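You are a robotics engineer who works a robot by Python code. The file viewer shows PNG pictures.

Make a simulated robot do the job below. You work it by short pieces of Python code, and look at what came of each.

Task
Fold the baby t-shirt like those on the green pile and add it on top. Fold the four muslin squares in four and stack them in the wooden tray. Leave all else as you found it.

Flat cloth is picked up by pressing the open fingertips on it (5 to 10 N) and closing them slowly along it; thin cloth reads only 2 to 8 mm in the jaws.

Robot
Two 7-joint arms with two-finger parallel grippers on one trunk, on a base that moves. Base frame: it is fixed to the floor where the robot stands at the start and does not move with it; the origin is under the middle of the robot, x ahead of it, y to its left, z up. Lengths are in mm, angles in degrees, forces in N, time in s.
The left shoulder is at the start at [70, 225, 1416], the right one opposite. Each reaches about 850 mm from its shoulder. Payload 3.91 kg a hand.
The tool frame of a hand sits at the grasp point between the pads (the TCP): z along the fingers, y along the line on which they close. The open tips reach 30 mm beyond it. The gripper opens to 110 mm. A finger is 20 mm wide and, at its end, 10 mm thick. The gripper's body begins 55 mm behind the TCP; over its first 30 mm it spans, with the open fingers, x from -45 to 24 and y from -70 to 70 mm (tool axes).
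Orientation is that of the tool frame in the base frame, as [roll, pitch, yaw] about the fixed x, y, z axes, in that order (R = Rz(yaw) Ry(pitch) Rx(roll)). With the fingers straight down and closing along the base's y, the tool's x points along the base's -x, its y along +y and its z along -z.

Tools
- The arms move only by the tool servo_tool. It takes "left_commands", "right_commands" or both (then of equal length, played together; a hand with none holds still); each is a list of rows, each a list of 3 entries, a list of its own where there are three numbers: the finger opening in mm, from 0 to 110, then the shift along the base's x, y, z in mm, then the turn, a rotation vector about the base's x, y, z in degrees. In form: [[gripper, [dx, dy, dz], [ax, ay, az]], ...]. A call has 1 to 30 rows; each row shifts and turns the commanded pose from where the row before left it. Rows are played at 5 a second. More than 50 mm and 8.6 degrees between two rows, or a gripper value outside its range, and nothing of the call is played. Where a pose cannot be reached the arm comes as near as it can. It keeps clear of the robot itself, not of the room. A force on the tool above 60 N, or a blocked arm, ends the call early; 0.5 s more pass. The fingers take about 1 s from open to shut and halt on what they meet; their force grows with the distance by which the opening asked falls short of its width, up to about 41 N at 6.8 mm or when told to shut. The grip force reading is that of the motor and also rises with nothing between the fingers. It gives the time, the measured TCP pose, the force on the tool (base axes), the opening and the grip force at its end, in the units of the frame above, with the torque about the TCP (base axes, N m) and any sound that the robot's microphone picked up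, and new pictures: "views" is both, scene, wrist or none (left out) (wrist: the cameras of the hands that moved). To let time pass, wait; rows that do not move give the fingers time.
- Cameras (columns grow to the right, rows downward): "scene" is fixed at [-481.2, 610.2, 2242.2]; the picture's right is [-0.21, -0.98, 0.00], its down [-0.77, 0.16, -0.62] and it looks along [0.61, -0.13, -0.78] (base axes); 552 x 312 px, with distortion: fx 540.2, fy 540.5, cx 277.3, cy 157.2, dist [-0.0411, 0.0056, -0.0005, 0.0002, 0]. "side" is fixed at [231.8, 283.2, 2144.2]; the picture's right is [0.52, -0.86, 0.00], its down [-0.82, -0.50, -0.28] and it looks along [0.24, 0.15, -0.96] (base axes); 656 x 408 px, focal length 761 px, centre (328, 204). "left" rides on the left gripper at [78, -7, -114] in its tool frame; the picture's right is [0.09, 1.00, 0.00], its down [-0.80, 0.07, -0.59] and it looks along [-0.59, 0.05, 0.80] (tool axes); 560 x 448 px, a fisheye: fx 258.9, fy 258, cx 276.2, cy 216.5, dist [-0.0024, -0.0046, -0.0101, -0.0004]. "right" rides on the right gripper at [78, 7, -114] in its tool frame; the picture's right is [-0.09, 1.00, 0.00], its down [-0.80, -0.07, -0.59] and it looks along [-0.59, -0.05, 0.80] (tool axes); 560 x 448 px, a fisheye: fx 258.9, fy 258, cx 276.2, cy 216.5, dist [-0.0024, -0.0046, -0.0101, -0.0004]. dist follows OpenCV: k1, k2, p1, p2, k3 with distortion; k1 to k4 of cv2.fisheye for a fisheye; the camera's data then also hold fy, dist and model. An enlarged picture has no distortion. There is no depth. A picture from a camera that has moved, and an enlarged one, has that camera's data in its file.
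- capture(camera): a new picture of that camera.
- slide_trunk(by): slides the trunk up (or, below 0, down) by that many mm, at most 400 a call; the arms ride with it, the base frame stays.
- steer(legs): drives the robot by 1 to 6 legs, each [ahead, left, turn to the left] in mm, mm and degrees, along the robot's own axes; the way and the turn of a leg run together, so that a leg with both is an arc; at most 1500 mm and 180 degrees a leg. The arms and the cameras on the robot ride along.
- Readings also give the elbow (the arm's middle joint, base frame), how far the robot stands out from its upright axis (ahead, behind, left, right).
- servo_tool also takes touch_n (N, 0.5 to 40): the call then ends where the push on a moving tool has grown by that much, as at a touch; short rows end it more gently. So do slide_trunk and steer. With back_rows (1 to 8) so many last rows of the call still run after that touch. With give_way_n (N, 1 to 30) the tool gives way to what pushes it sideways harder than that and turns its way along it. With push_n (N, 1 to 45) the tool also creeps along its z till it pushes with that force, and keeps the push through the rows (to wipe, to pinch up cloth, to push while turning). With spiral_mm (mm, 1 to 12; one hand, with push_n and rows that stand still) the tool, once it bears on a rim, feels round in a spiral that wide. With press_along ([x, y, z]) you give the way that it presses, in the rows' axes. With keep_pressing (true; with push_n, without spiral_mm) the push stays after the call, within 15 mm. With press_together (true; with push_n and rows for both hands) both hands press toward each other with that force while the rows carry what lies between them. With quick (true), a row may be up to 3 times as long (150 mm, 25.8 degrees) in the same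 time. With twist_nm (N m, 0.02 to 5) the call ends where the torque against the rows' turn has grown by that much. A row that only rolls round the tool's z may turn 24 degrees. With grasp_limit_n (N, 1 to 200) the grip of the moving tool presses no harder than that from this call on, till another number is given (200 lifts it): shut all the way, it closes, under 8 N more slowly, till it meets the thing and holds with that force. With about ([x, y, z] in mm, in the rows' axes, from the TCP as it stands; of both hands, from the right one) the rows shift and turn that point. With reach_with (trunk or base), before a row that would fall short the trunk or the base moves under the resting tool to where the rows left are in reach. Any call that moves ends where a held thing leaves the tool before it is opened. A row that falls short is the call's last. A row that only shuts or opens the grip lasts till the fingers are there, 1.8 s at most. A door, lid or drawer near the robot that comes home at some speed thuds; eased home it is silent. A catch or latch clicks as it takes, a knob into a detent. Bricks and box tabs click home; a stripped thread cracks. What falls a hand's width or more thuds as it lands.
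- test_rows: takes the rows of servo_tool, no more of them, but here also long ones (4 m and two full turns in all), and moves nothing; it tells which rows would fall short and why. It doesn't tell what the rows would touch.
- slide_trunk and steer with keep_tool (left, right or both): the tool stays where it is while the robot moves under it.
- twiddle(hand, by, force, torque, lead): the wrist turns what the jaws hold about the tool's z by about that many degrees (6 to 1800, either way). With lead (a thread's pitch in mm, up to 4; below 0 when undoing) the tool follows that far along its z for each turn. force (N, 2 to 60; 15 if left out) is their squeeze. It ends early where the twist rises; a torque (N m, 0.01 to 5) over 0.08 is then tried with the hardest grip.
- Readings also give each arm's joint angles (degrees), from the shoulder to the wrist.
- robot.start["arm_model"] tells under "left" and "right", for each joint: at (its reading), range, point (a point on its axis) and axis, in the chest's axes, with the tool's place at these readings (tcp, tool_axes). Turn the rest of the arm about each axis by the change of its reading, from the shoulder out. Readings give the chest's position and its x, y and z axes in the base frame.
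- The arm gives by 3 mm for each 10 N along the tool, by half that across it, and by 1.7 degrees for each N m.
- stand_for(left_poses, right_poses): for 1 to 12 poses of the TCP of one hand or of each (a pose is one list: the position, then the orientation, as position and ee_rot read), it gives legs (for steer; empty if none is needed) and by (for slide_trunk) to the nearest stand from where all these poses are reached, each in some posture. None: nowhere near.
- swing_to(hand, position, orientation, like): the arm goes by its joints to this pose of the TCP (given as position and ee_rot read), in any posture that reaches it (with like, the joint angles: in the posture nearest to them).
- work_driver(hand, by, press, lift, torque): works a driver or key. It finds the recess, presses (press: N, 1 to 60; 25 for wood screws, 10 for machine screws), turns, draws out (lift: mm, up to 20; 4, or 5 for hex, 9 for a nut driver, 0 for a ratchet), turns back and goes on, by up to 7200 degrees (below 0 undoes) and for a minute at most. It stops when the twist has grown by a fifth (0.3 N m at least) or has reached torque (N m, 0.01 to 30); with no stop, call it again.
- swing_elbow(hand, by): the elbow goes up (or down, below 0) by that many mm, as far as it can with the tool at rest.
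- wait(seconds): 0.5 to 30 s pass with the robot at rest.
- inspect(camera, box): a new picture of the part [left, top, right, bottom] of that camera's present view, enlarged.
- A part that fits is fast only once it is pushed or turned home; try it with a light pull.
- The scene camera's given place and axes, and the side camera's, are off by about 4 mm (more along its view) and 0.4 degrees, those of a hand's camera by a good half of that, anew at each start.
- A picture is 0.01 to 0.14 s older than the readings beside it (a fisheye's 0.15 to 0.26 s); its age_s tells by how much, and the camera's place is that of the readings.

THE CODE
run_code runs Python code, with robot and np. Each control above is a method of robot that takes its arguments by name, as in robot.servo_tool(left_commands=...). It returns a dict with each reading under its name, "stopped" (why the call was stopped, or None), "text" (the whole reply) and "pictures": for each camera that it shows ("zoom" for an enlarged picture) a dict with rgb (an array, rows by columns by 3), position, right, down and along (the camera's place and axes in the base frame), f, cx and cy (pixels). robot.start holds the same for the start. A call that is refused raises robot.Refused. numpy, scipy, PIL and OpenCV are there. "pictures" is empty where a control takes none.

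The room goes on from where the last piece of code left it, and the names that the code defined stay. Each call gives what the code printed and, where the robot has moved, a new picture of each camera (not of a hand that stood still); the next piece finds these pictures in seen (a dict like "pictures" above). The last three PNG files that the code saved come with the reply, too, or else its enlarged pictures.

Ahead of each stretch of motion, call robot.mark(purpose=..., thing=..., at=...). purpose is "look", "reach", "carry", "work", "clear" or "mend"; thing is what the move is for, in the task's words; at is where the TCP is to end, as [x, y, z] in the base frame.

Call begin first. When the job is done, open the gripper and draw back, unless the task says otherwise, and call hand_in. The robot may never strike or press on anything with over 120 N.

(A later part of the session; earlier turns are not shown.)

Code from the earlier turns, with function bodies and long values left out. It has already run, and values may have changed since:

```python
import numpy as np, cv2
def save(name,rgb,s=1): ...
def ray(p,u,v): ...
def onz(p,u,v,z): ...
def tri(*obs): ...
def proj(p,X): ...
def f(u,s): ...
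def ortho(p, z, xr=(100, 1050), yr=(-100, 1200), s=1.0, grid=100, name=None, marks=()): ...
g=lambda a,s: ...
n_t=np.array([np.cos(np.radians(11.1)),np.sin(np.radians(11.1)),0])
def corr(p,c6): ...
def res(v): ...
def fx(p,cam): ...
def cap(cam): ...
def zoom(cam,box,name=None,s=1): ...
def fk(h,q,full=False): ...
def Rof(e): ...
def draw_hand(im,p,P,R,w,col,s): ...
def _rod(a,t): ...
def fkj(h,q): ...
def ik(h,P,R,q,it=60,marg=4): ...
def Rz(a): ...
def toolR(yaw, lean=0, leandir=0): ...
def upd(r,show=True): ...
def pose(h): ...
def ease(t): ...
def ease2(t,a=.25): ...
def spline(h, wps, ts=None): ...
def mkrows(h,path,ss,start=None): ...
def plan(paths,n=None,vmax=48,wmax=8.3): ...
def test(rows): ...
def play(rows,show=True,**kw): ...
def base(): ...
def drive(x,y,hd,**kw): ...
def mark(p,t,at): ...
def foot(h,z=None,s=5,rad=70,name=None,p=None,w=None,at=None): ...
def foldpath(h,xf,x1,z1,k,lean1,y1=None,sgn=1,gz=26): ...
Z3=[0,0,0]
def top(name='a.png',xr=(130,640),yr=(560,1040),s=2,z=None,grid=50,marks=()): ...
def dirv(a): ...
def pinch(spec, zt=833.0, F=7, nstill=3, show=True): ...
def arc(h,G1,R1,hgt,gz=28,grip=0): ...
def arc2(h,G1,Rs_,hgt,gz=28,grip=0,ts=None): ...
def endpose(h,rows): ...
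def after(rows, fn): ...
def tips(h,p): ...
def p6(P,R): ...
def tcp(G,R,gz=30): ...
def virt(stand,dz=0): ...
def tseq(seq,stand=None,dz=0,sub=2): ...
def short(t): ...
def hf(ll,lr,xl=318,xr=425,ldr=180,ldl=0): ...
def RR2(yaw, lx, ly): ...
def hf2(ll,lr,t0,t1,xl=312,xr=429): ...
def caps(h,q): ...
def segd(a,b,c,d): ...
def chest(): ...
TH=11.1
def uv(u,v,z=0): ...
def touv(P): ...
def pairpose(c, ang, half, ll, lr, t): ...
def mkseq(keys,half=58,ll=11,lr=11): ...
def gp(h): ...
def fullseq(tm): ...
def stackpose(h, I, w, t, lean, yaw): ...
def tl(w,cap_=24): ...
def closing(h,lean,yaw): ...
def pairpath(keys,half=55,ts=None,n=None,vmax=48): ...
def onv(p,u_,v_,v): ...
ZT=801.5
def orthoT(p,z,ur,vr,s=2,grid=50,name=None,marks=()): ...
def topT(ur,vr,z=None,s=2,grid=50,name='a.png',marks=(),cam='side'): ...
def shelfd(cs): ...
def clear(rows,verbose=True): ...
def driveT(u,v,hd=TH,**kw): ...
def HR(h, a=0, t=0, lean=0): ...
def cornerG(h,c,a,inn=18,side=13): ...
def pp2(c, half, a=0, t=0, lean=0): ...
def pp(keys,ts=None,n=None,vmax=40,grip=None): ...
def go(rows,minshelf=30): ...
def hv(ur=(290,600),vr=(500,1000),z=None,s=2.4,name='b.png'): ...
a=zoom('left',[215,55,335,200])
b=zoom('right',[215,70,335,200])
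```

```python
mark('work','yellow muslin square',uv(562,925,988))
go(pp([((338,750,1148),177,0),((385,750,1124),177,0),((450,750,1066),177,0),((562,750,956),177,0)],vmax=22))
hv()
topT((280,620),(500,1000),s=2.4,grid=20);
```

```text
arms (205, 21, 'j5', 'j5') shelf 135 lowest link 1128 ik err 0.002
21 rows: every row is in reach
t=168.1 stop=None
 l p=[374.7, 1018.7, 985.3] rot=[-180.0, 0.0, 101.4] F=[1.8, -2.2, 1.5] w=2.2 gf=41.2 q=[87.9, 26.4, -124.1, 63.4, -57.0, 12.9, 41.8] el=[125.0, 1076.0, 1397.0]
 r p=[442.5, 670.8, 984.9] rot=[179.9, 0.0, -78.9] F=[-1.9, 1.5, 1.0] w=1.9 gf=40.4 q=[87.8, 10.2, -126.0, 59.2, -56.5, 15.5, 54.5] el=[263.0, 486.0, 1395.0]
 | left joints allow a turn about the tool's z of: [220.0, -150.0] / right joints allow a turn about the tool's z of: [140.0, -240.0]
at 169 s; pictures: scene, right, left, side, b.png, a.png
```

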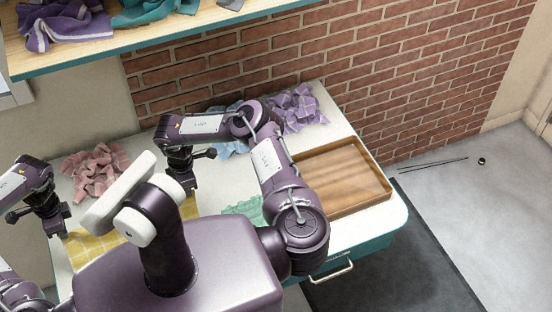

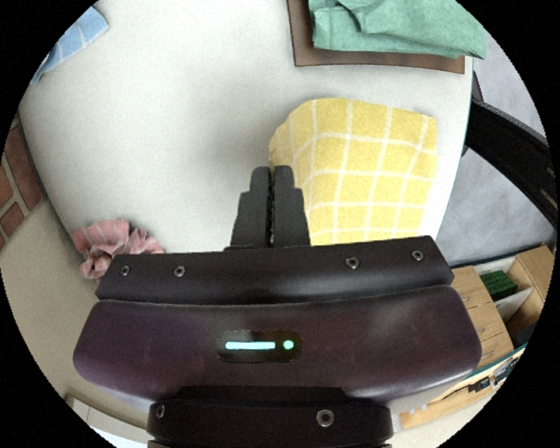

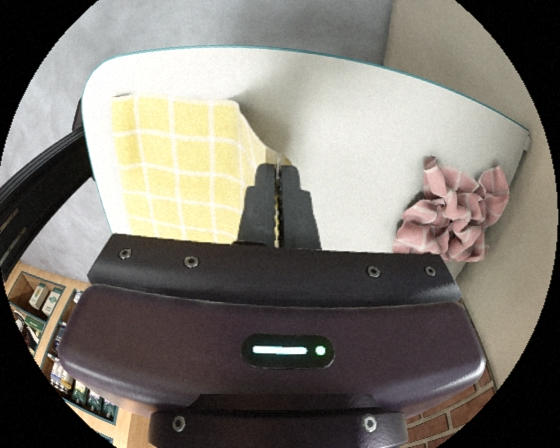

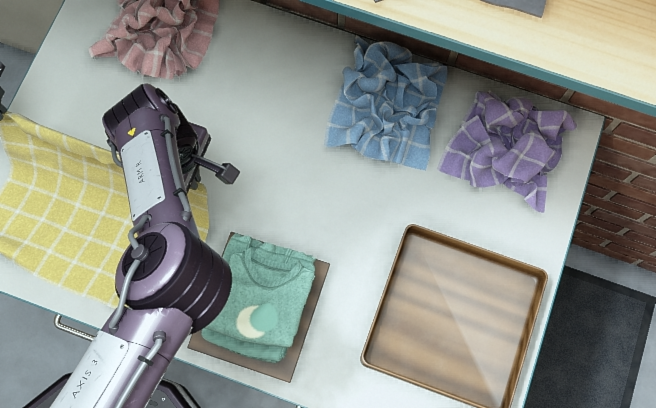

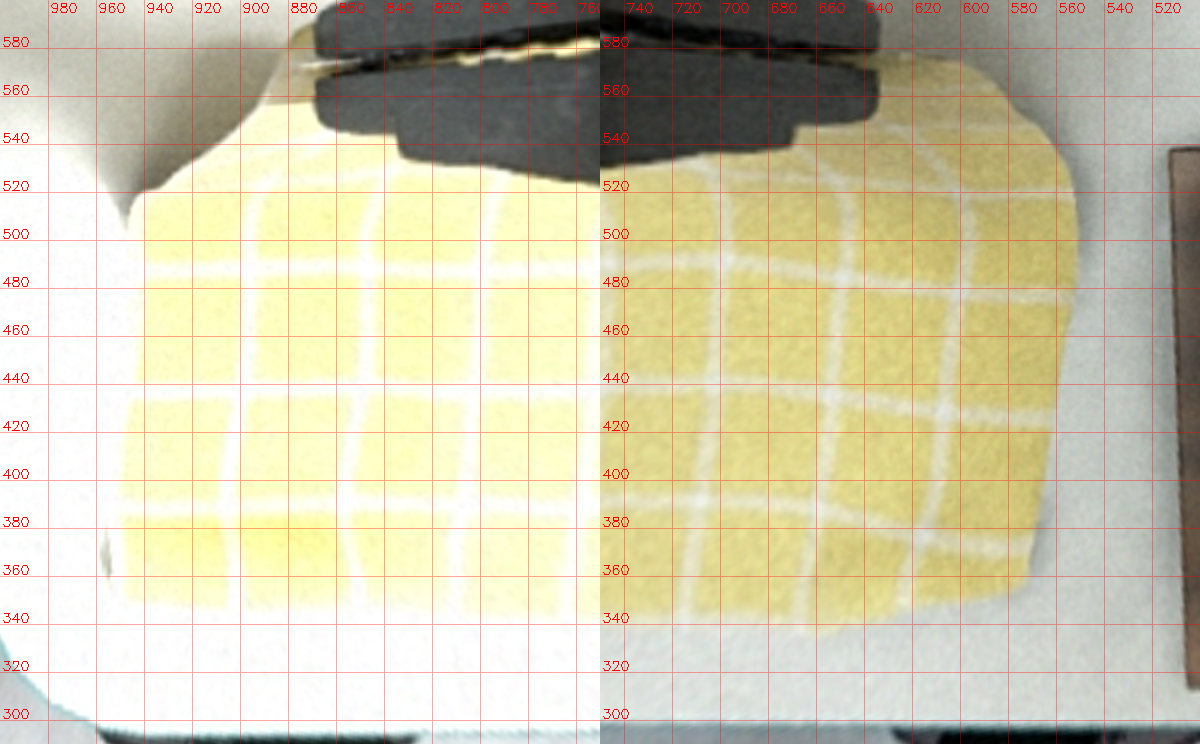

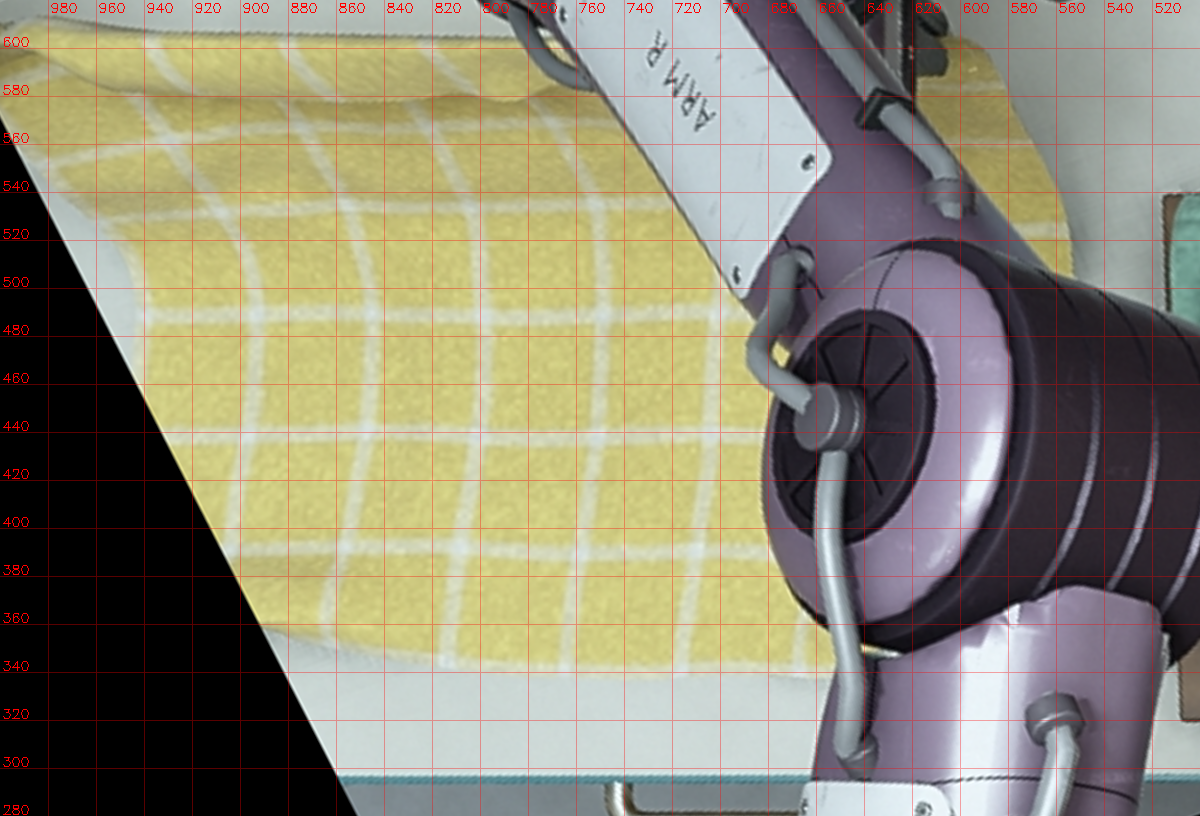

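```python
a=zoom('left',[95,75,185,165]);b=zoom('right',[375,90,455,180]);save('b.png',np.hstack([a['rgb'],b['rgb']]),1.2)
for t in(0,-10,-20):
    rows=pp([((450,750,1060),177,0,t/3),((340,750,1160),177,0,t),((278,750,1160),177,0,t),((280,750,1100),177,0,t),((345,750,1100),177,0,t/2),((440,750,1055),177,0),((562,750,956),177,0)],vmax=30);test(rows)
```

```text
46 rows: left hand would fall short: row 11 (row 11: joint 4, 5 at its end (1 is at the shoulder); short by 7.0 mm and 0.0 degrees; another posture of the arm reaches the last pose; with reach_with the robot looks for a place from which the rows are in reach)
44 rows: every row is in reach
44 rows: every row is in reach
at 169 s; pictures: scene, side, b.png
```

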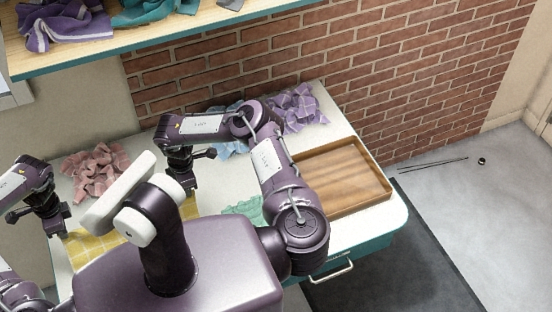

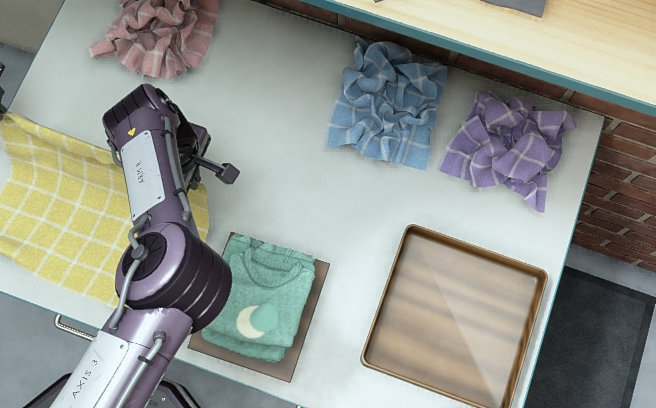

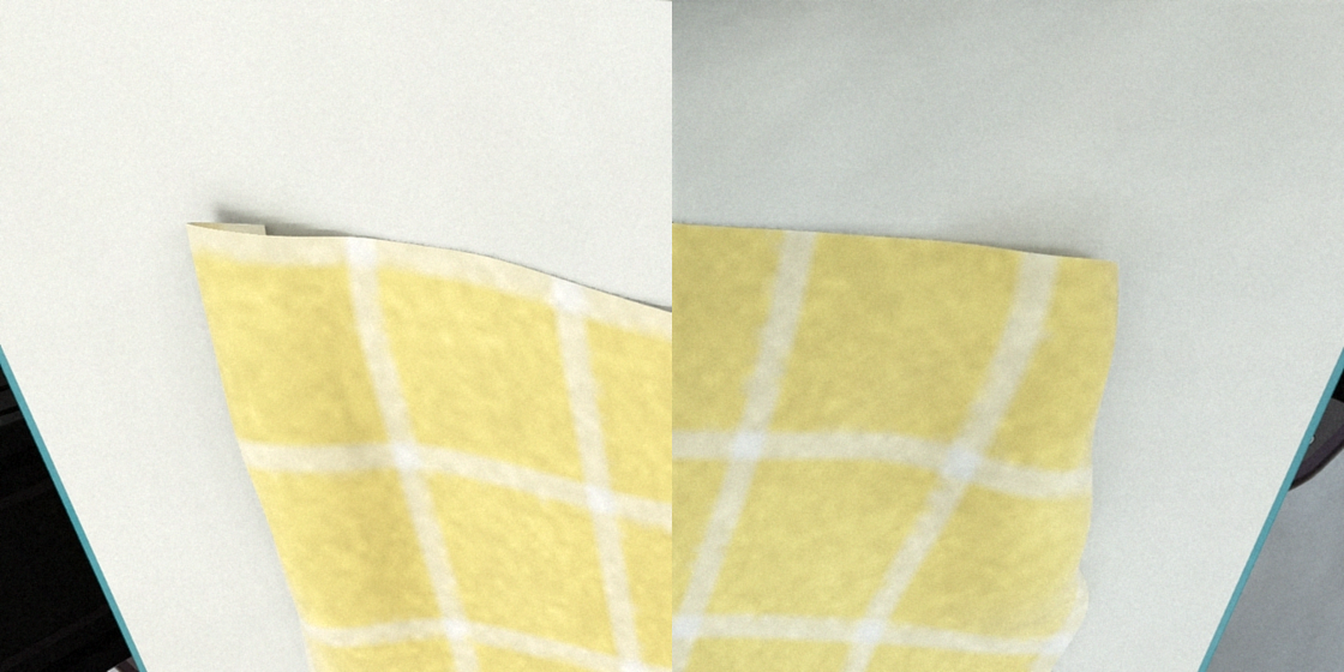

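```python
mark('mend','yellow muslin square',uv(280,920,1130))
go(pp([((450,748,1060),177,0,-4),((345,745,1155),177,0,-12),((282,742,1158),177,0,-14),((274,742,1125),177,0,-14),((278,742,1100),177,0,-14)],vmax=30))
mark('work','yellow muslin square',uv(558,920,985))
go(pp([((370,742,1106),177,0,-8),((430,742,1078),177,0,-3),((500,742,1015),177,0),((558,742,955),177,0)],vmax=22))
hv()
topT((280,620),(500,1000),s=2.4,grid=20);
```

```text
arms (207, 1, 'j5', 'j5') shelf 131 lowest link 1128 ik err 0.002
22 rows: every row is in reach
t=173.4 stop=None
 l p=[101.9, 956.2, 1129.3] rot=[-166.2, -0.2, 101.1] F=[0.3, -2.9, 1.6] w=2.2 gf=41.0 q=[117.5, 56.7, -128.5, 132.6, -73.9, 13.6, 70.4] el=[-8.0, 1176.0, 1491.0]
 r p=[170.7, 608.6, 1129.4] rot=[166.1, 0.2, -78.8] F=[-1.7, 0.4, 1.4] w=1.9 gf=41.2 q=[110.0, 36.4, -118.3, 129.3, -67.5, 16.3, 89.3] el=[231.0, 351.0, 1498.0]
 | left joints allow a turn about the tool's z of: [240.0, -100.0] / right joints allow a turn about the tool's z of: [80.0, -270.0]
arms (207, 21, 'j5', 'j5') shelf 138 lowest link 1127 ik err 0.002
21 rows: every row is in reach
t=178.2 stop=None
 l p=[371.1, 1009.3, 985.3] rot=[180.0, 0.2, 100.8] F=[-0.4, -1.5, 2.3] w=2.2 gf=41.2 q=[87.9, 26.3, -123.9, 65.0, -56.8, 12.1, 42.6] el=[126.0, 1076.0, 1399.0]
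 r p=[439.3, 662.6, 984.6] rot=[179.8, -0.1, -78.8] F=[-1.9, 0.4, 0.1] w=1.9 gf=41.4 q=[87.4, 12.0, -124.8, 60.8, -57.2, 14.0, 53.6] el=[264.0, 477.0, 1396.0]
 | left joints allow a turn about the tool's z of: [230.0, -150.0] / right joints allow a turn about the tool's z of: [140.0, -240.0]
at 179 s; pictures: scene, right, left, side, b.png, a.png
```

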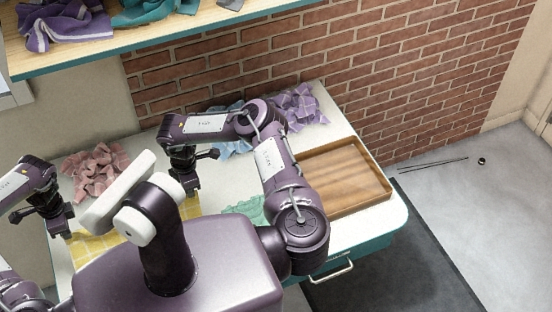

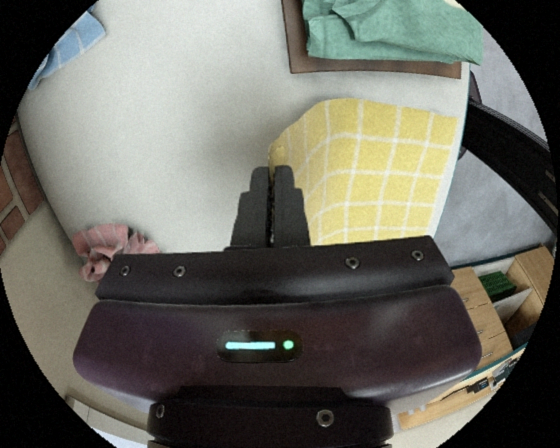

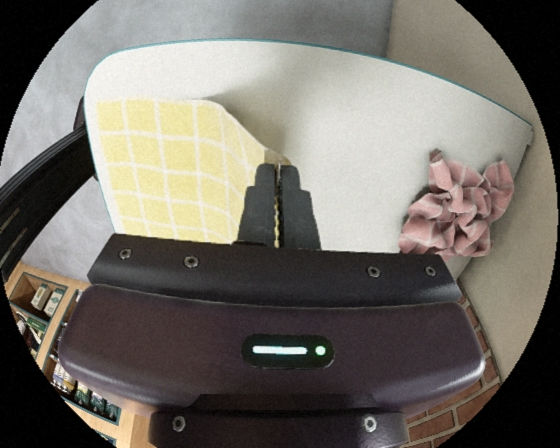

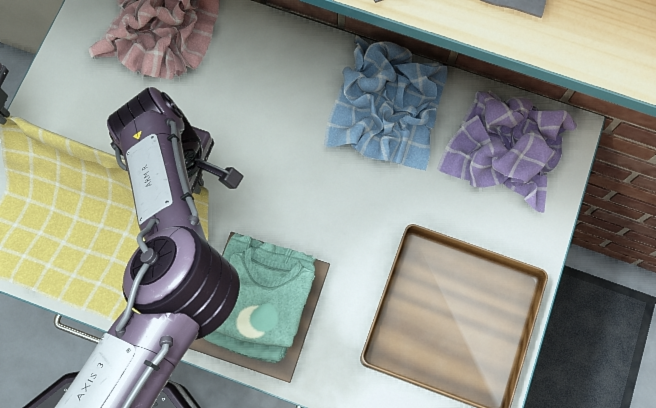

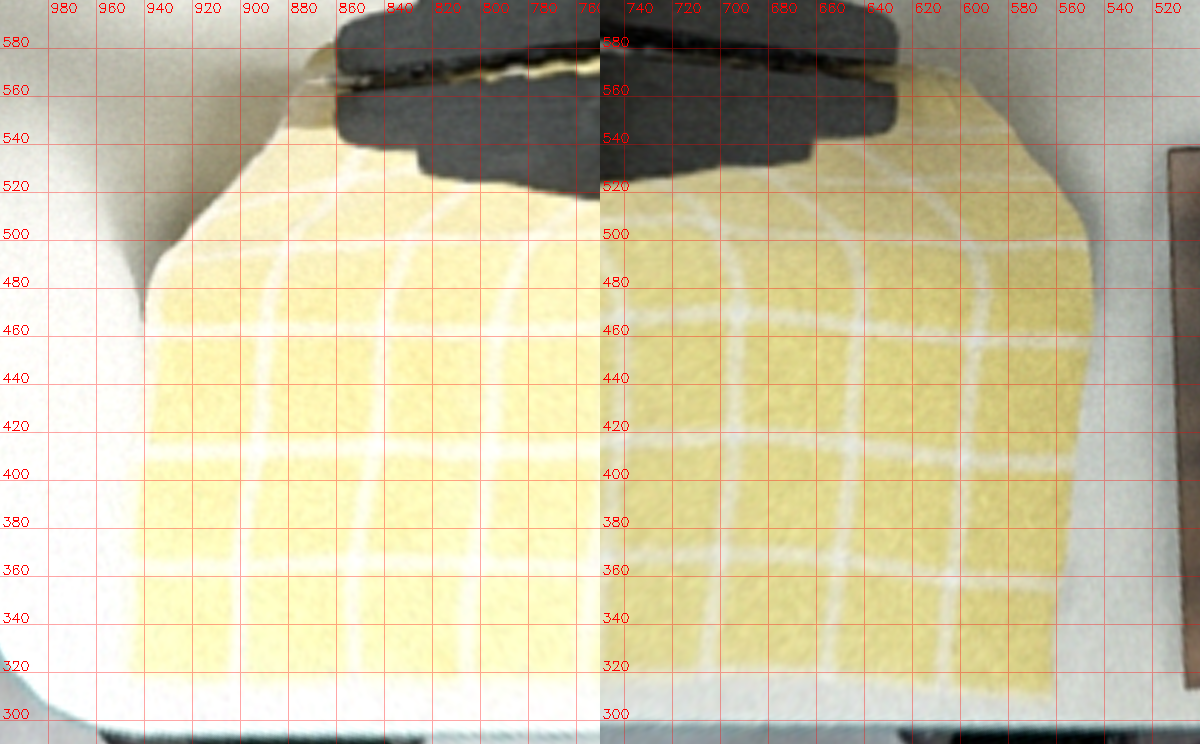

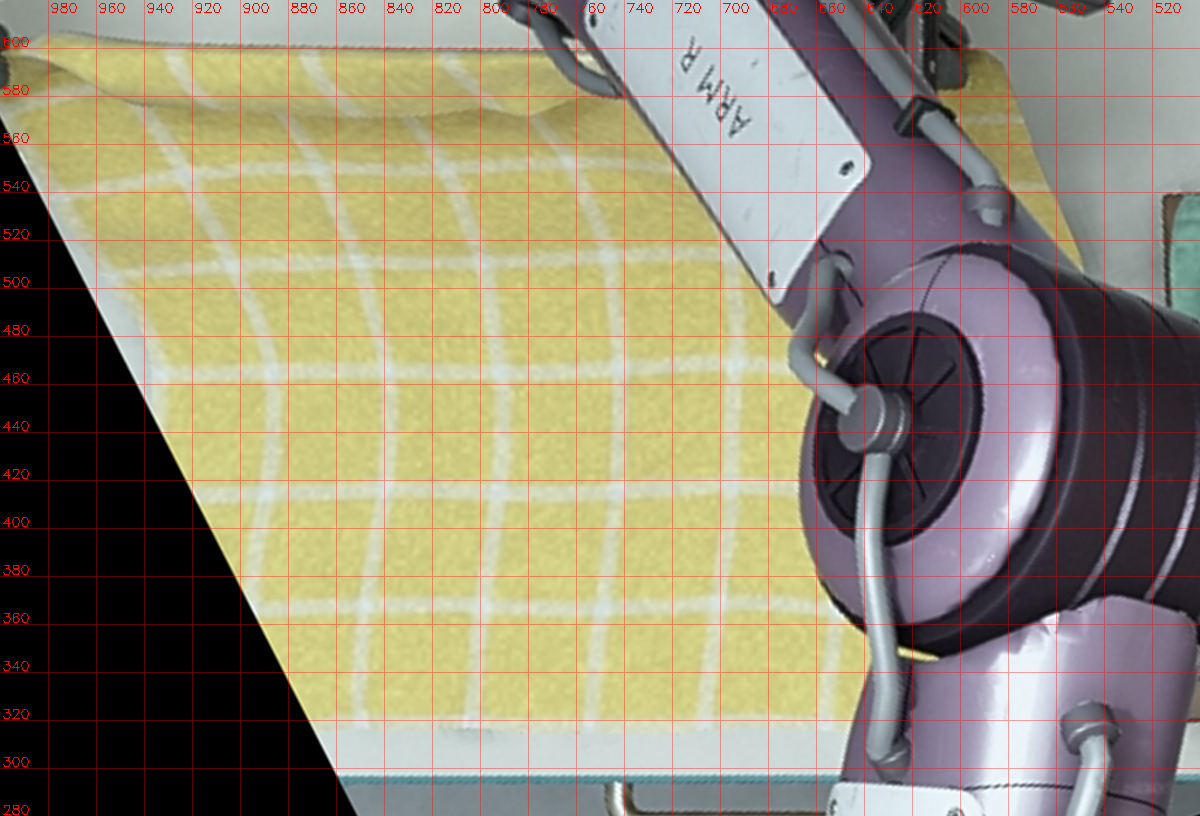

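```python
mark('work','yellow muslin square',uv(370,930,838))
go(pp([((522,743,936),177,0),((480,746,918),177,0),((425,750,872),177,0),((385,753,830),176.5,0),((370,753,808),176.5,0)],vmax=20))
hv()
topT((280,620),(500,1000),s=2.4,grid=20);
```

```text
arms (209, 1, 'j5', 'j5') shelf 138 lowest link 980 ik err 0.002
17 rows: every row is in reach
t=182.4 stop=None
 l p=[184.2, 982.5, 837.5] rot=[-179.8, -0.2, 101.3] F=[0.5, -1.2, 2.6] w=2.2 gf=40.9 q=[66.8, 40.5, -122.7, 86.1, -41.1, -14.7, 44.6] el=[54.0, 1127.0, 1316.0]
 r p=[251.5, 636.6, 837.9] rot=[179.7, -0.1, -78.8] F=[-0.1, 0.8, 1.5] w=1.9 gf=40.4 q=[68.6, 20.1, -126.0, 82.0, -44.6, -14.4, 62.5] el=[240.0, 430.0, 1304.0]
 | left joints allow a turn about the tool's z of: [230.0, -300.0] / right joints allow a turn about the tool's z of: [280.0, -250.0]
at 182 s; pictures: scene, right, left, side, b.png, a.png
```

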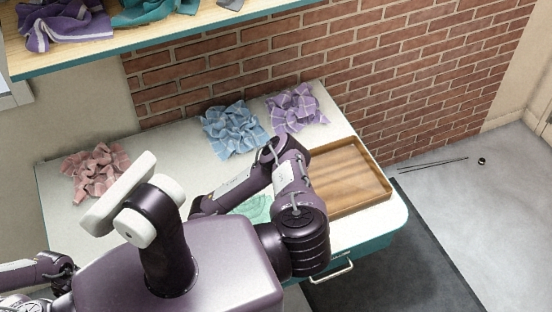

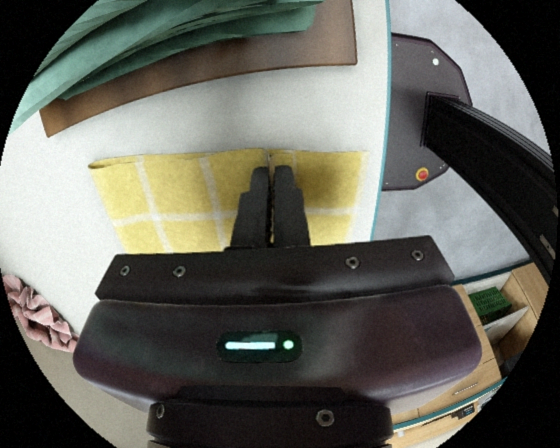

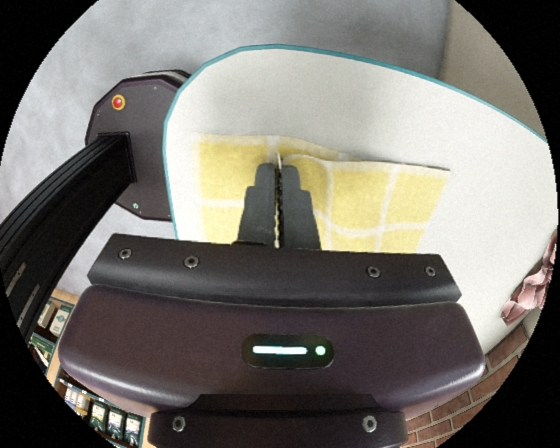

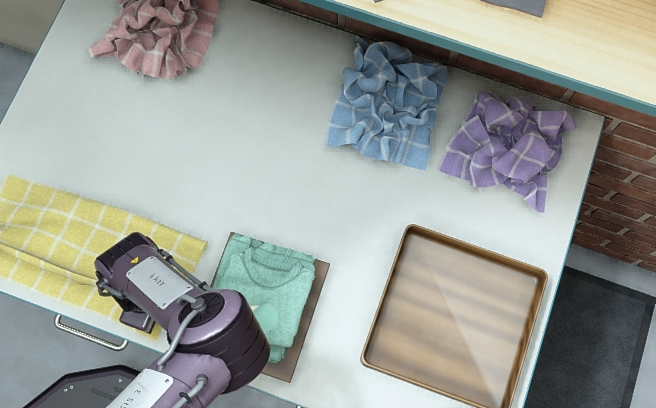

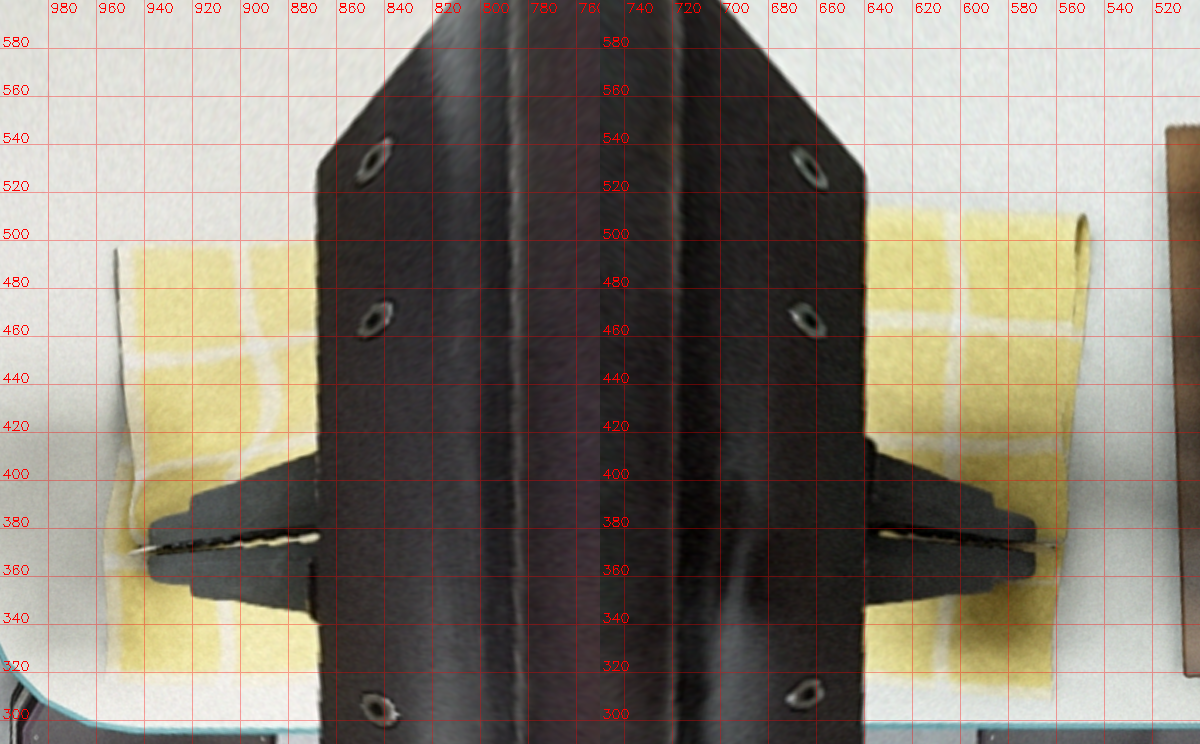

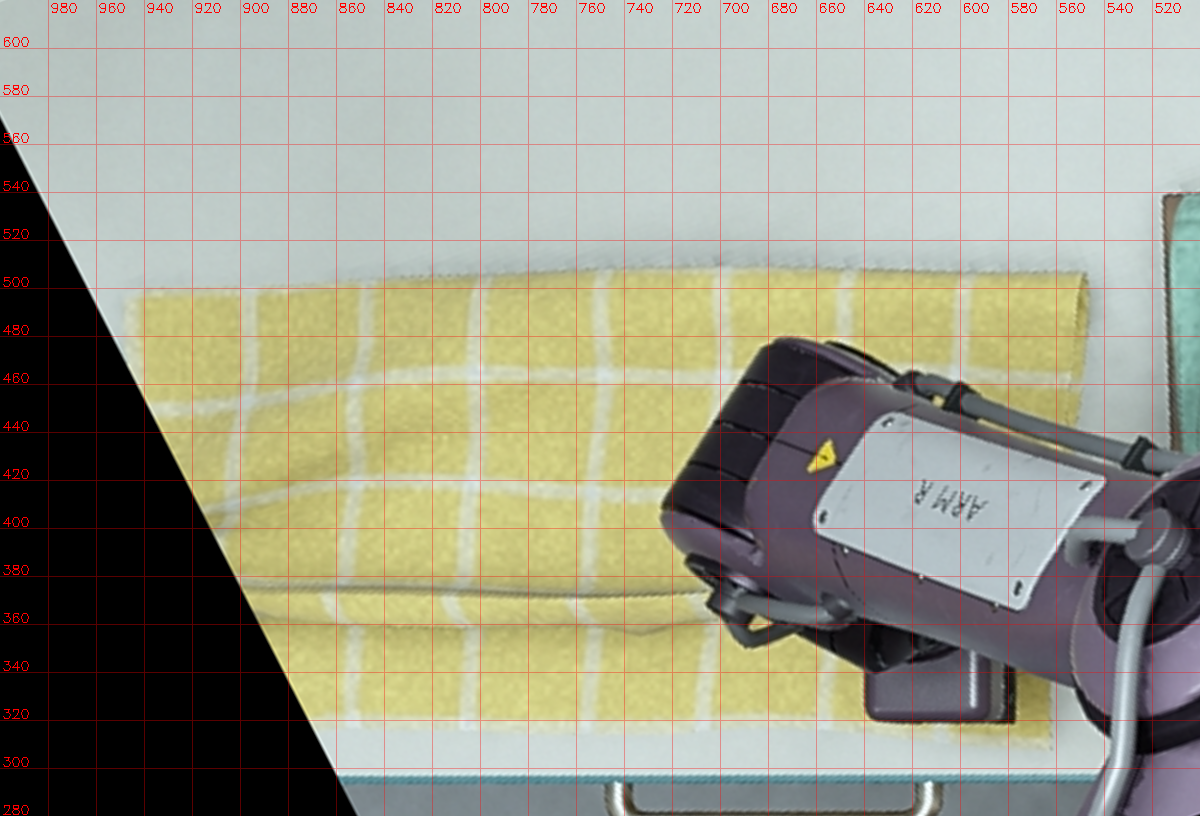

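```python
def unpleat(spec,zt=832.3,F=3.5,n=8):
    # spec: hand -> (xy shift before, opening, heading in which the outer finger goes)
    rows={}
    for h,(sh,w,hd) in spec.items():
        d=np.array([sh[0],sh[1],zt-pose(h)[0][2]]);rows[h]=[[0,[float(a) for a in d*k],Z3] for k in(.6,.4)]
    play(rows,show=False);rows={}
    for h,(sh,w,hd) in spec.items():
        d=dirv(hd)*(w-2)/2/n
        rows[h]=[[0,Z3,Z3]]*2+[[float(2+(w-2)*min(i+1,n)/n),[float(a) for a in d*(i>0)],Z3] for i in range(n+1)]
    return play(rows,push_n=F)
mark('work','yellow muslin square',uv(355,930,832))
unpleat({'left':(7*n_t[:2],50,TH+180),'right':(-2*n_t[:2],43,TH+180)})
a=zoom('left',[170,100,380,260]);b=zoom('right',[190,100,400,260]);save('b.png',np.hstack([a['rgb'],b['rgb']]),1.2)
topT((280,620),(500,1000),s=2.4,grid=20);
```

```text
t=190.4 stop=None
 l p=[166.8, 979.9, 832.6] rot=[-179.8, -0.2, 101.2] F=[1.9, 0.0, 2.6] w=49.9 gf=0.2 q=[65.4, 41.8, -122.9, 88.0, -39.8, -16.7, 44.2] el=[47.0, 1131.0, 1312.0]
 r p=[230.0, 632.5, 832.0] rot=[-179.7, -0.2, -79.2] F=[2.0, 0.2, 5.2] w=42.2 gf=0.1 q=[67.0, 21.1, -126.3, 84.6, -43.7, -18.1, 63.6] el=[236.0, 424.0, 1297.0]
 | left joints allow a turn about the tool's z of: [230.0, -300.0] / right joints allow a turn about the tool's z of: [280.0, -250.0]
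at 190 s; pictures: scene, right, left, side, b.png, a.png
```

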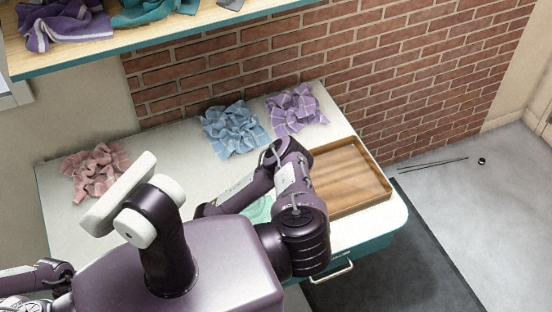

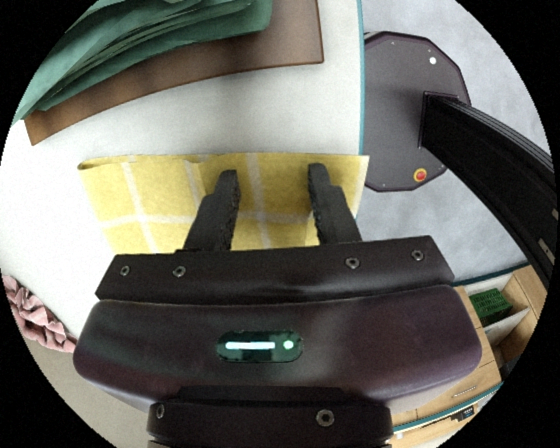

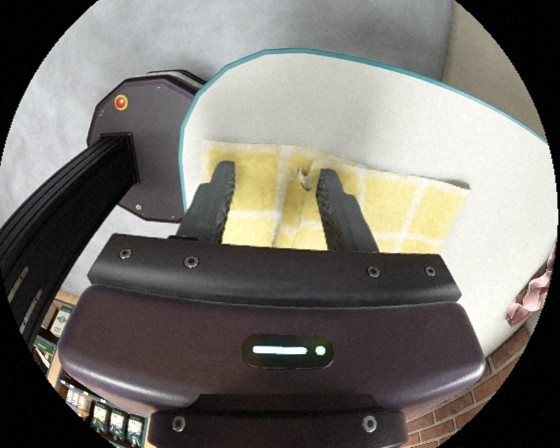

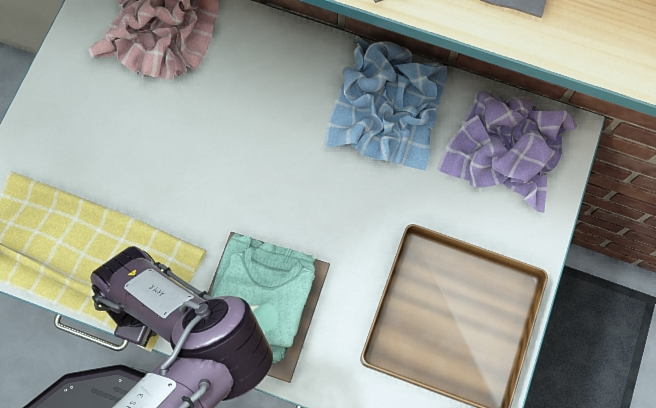

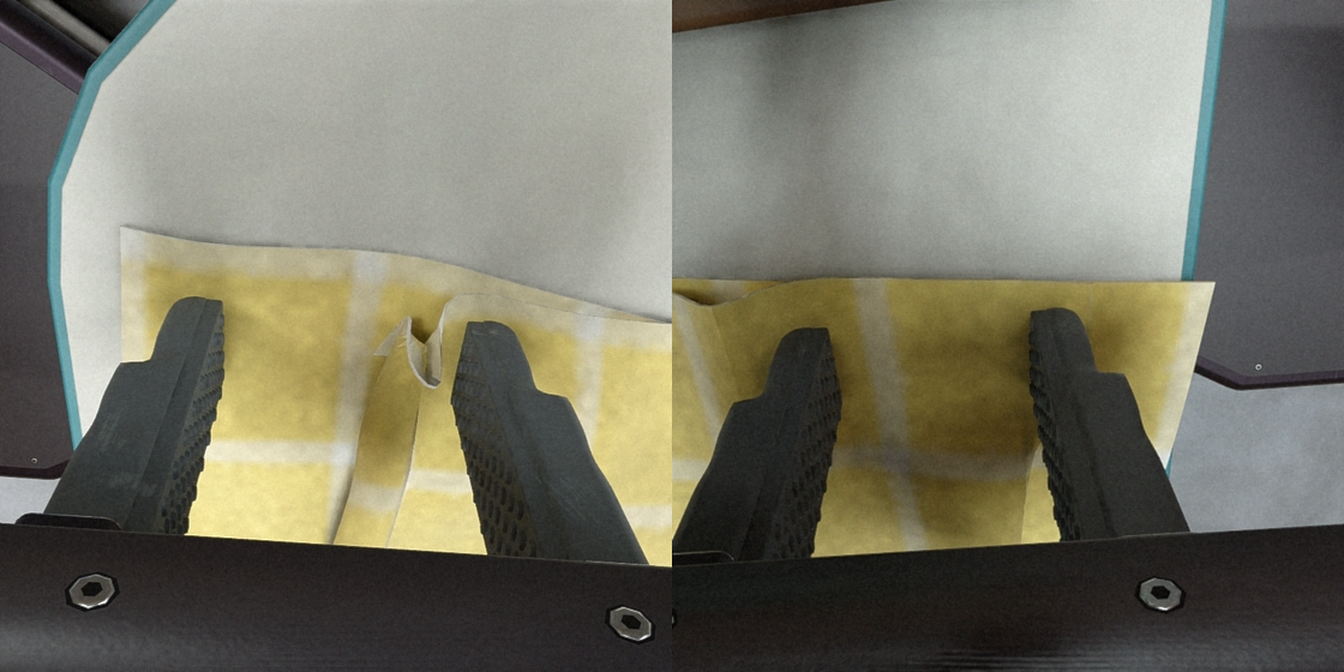

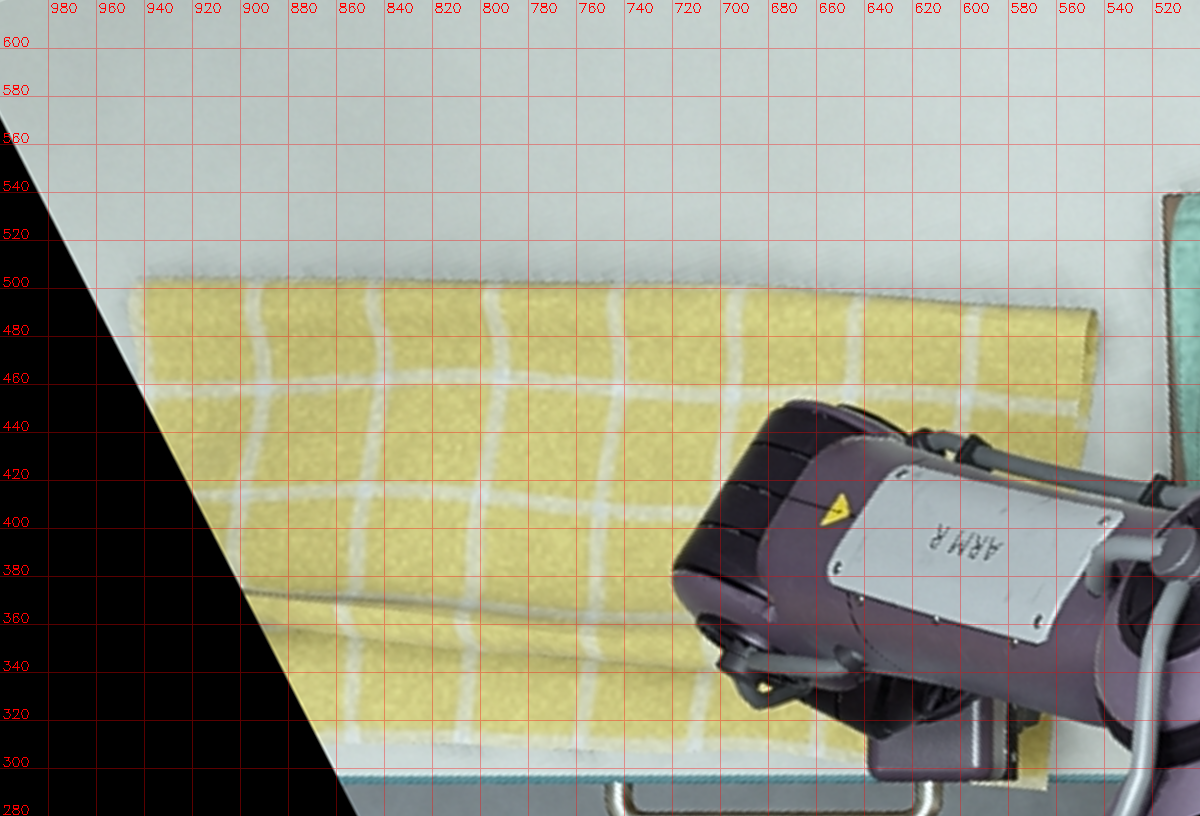

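```python
mark('work','yellow muslin square',uv(305,930,835))
def U(du,dv=0,dz=0): return [float(a) for a in uv(du,dv,dz)]
L=[[50,U(0,0,2.5),Z3],[36,U(5),Z3],[22,U(7),Z3],[12,U(6),Z3],[12,U(1),Z3],[12,Z3,Z3]]+[[12,U(-d),Z3] for d in(4,8,10,10,10,10,10,8)]+[[12,U(-8,0,4),Z3],[14,U(-4,0,14),Z3],[14,U(0,0,16),Z3]]
R=[[42,U(0,0,8),Z3],[30,U(14,0,14),Z3],[16,U(28,0,2),Z3],[12,U(28,0,-4),Z3],[12,U(12,0,-13),Z3],[12,U(0,0,-3.5),Z3]]+[[12,U(-d),Z3] for d in(8,14,18,20,20,20,18,14)]+[[12,U(-10,0,4),Z3],[14,U(-4,0,14),Z3],[14,U(0,0,16),Z3]]
rows={'left':L,'right':R}
if test(rows): play(rows)
a=zoom('left',[200,80,450,260]);b=zoom('right',[90,80,340,260]);save('b.png',np.hstack([a['rgb'],b['rgb']]),1.2)
topT((280,620),(500,1000),s=2.4,grid=20);
```

```text
17 rows: every row is in reach
t=194.4 stop=None
 l p=[105.7, 968.2, 868.9] rot=[-179.7, -0.1, 101.3] F=[2.0, 0.9, -0.4] w=12.5 gf=0.0 q=[67.5, 51.0, -124.7, 104.5, -40.9, -25.2, 46.7] el=[13.0, 1161.0, 1332.0]
 r p=[166.6, 619.4, 868.4] rot=[-179.9, -0.3, -79.2] F=[0.1, 0.5, -0.6] w=14.7 gf=0.1 q=[65.8, 28.3, -122.5, 100.9, -49.4, -28.9, 68.6] el=[228.0, 387.0, 1299.0]
 | left joints allow a turn about the tool's z of: [230.0, -140.0] / right joints allow a turn about the tool's z of: [300.0, -250.0]
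at 195 s; pictures: scene, right, left, side, b.png, a.png
```

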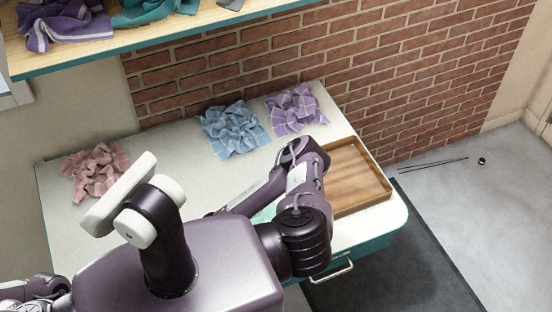

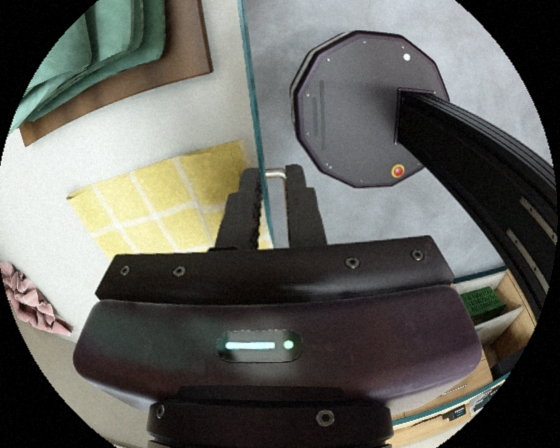

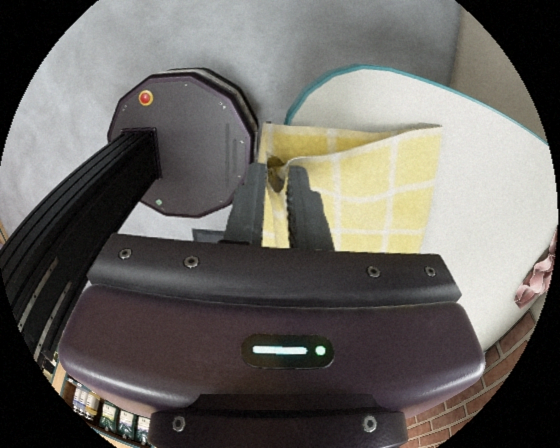

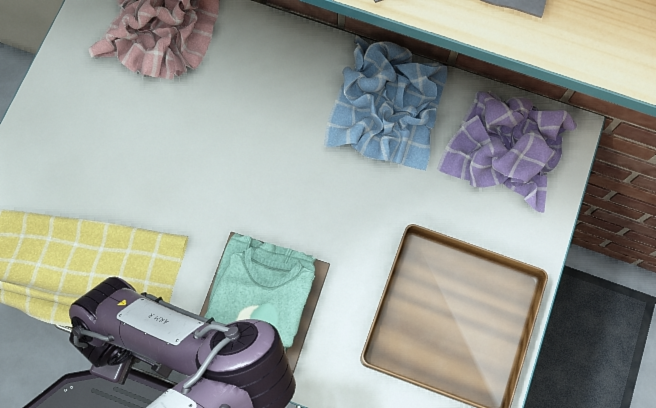

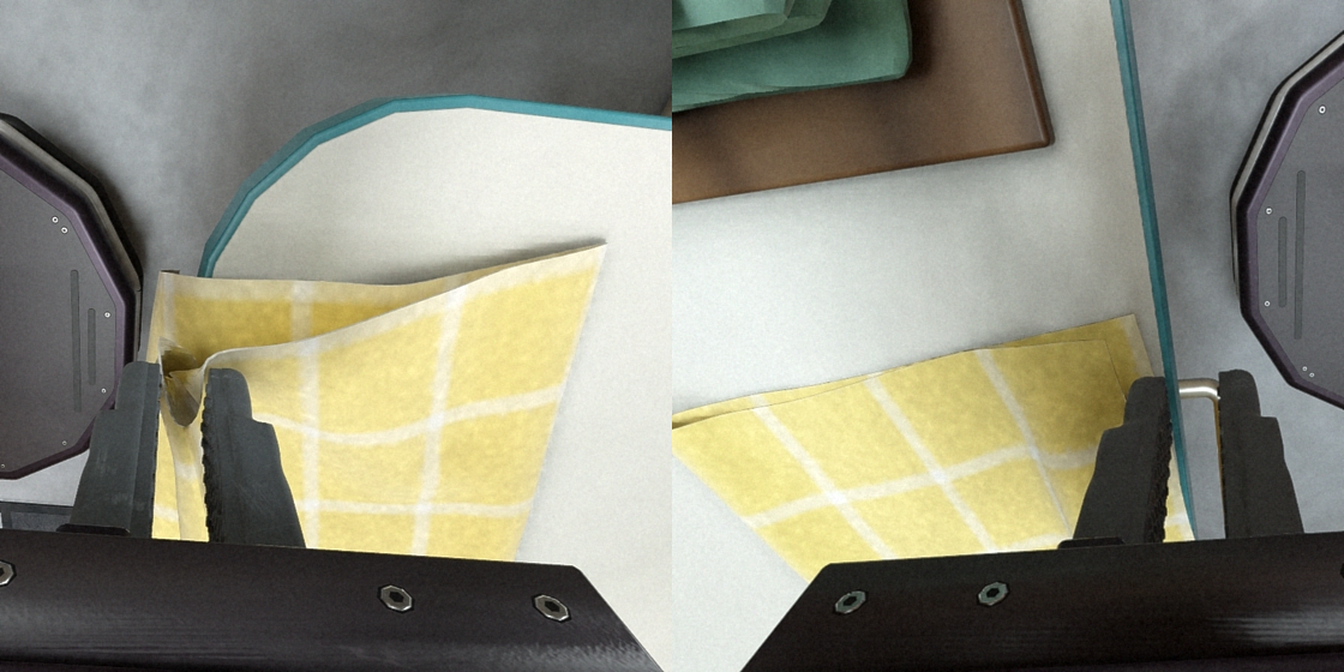

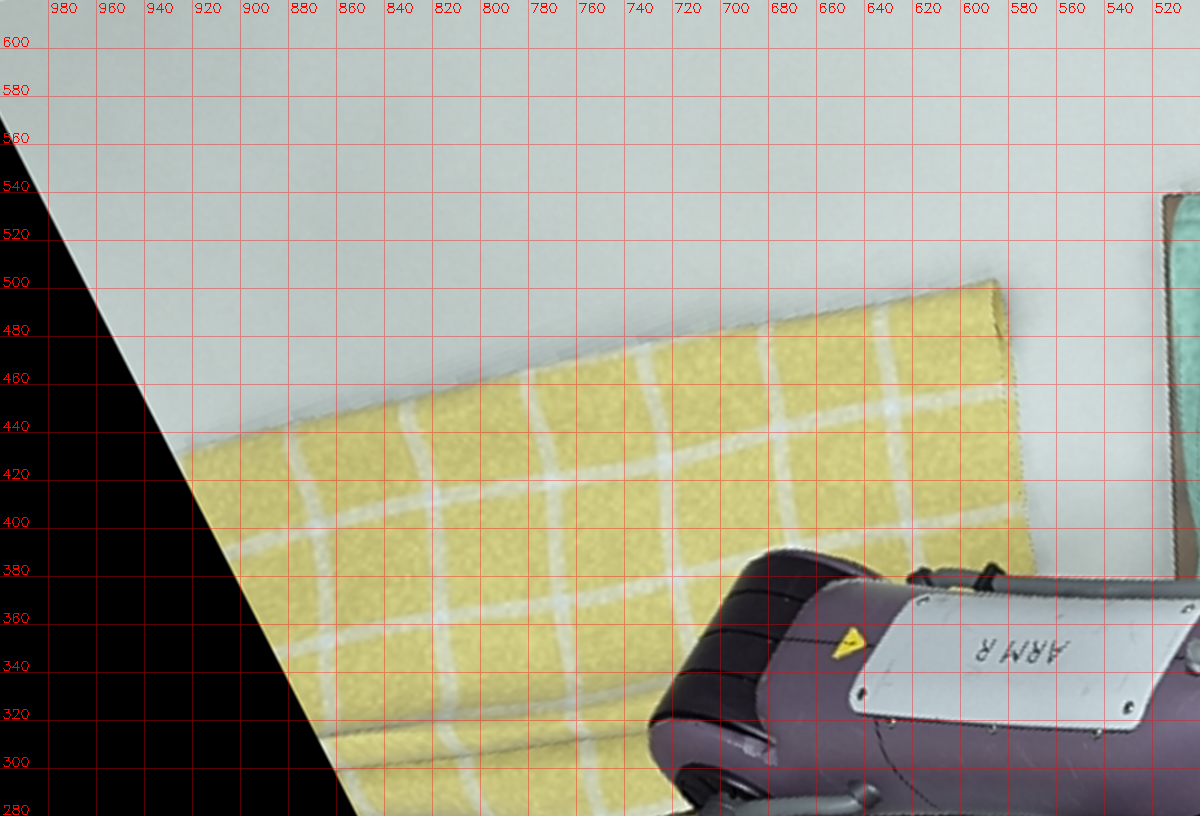

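```python
topT((220,1000),(-80,1020),801.5,0.9,50,'top.png')
```

```text
at 195 s; pictures: top.png
```

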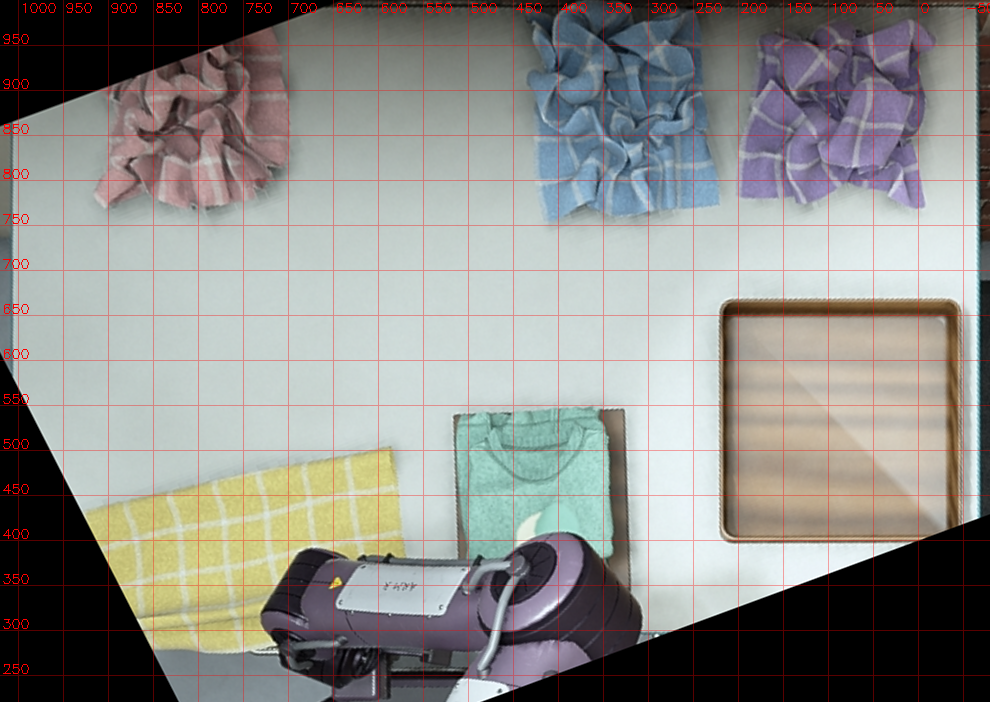

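```python
pl,pr=cap('left'),cap('right')
save('a.png',np.hstack([pl['rgb'],pr['rgb']]),1.4)
zoom('scene',[60,60,460,286],'b.png',1.5)
hv((220,560),(500,1010),name='c.png')
```

```text
at 195 s; pictures: a.png, b.png, c.png
```

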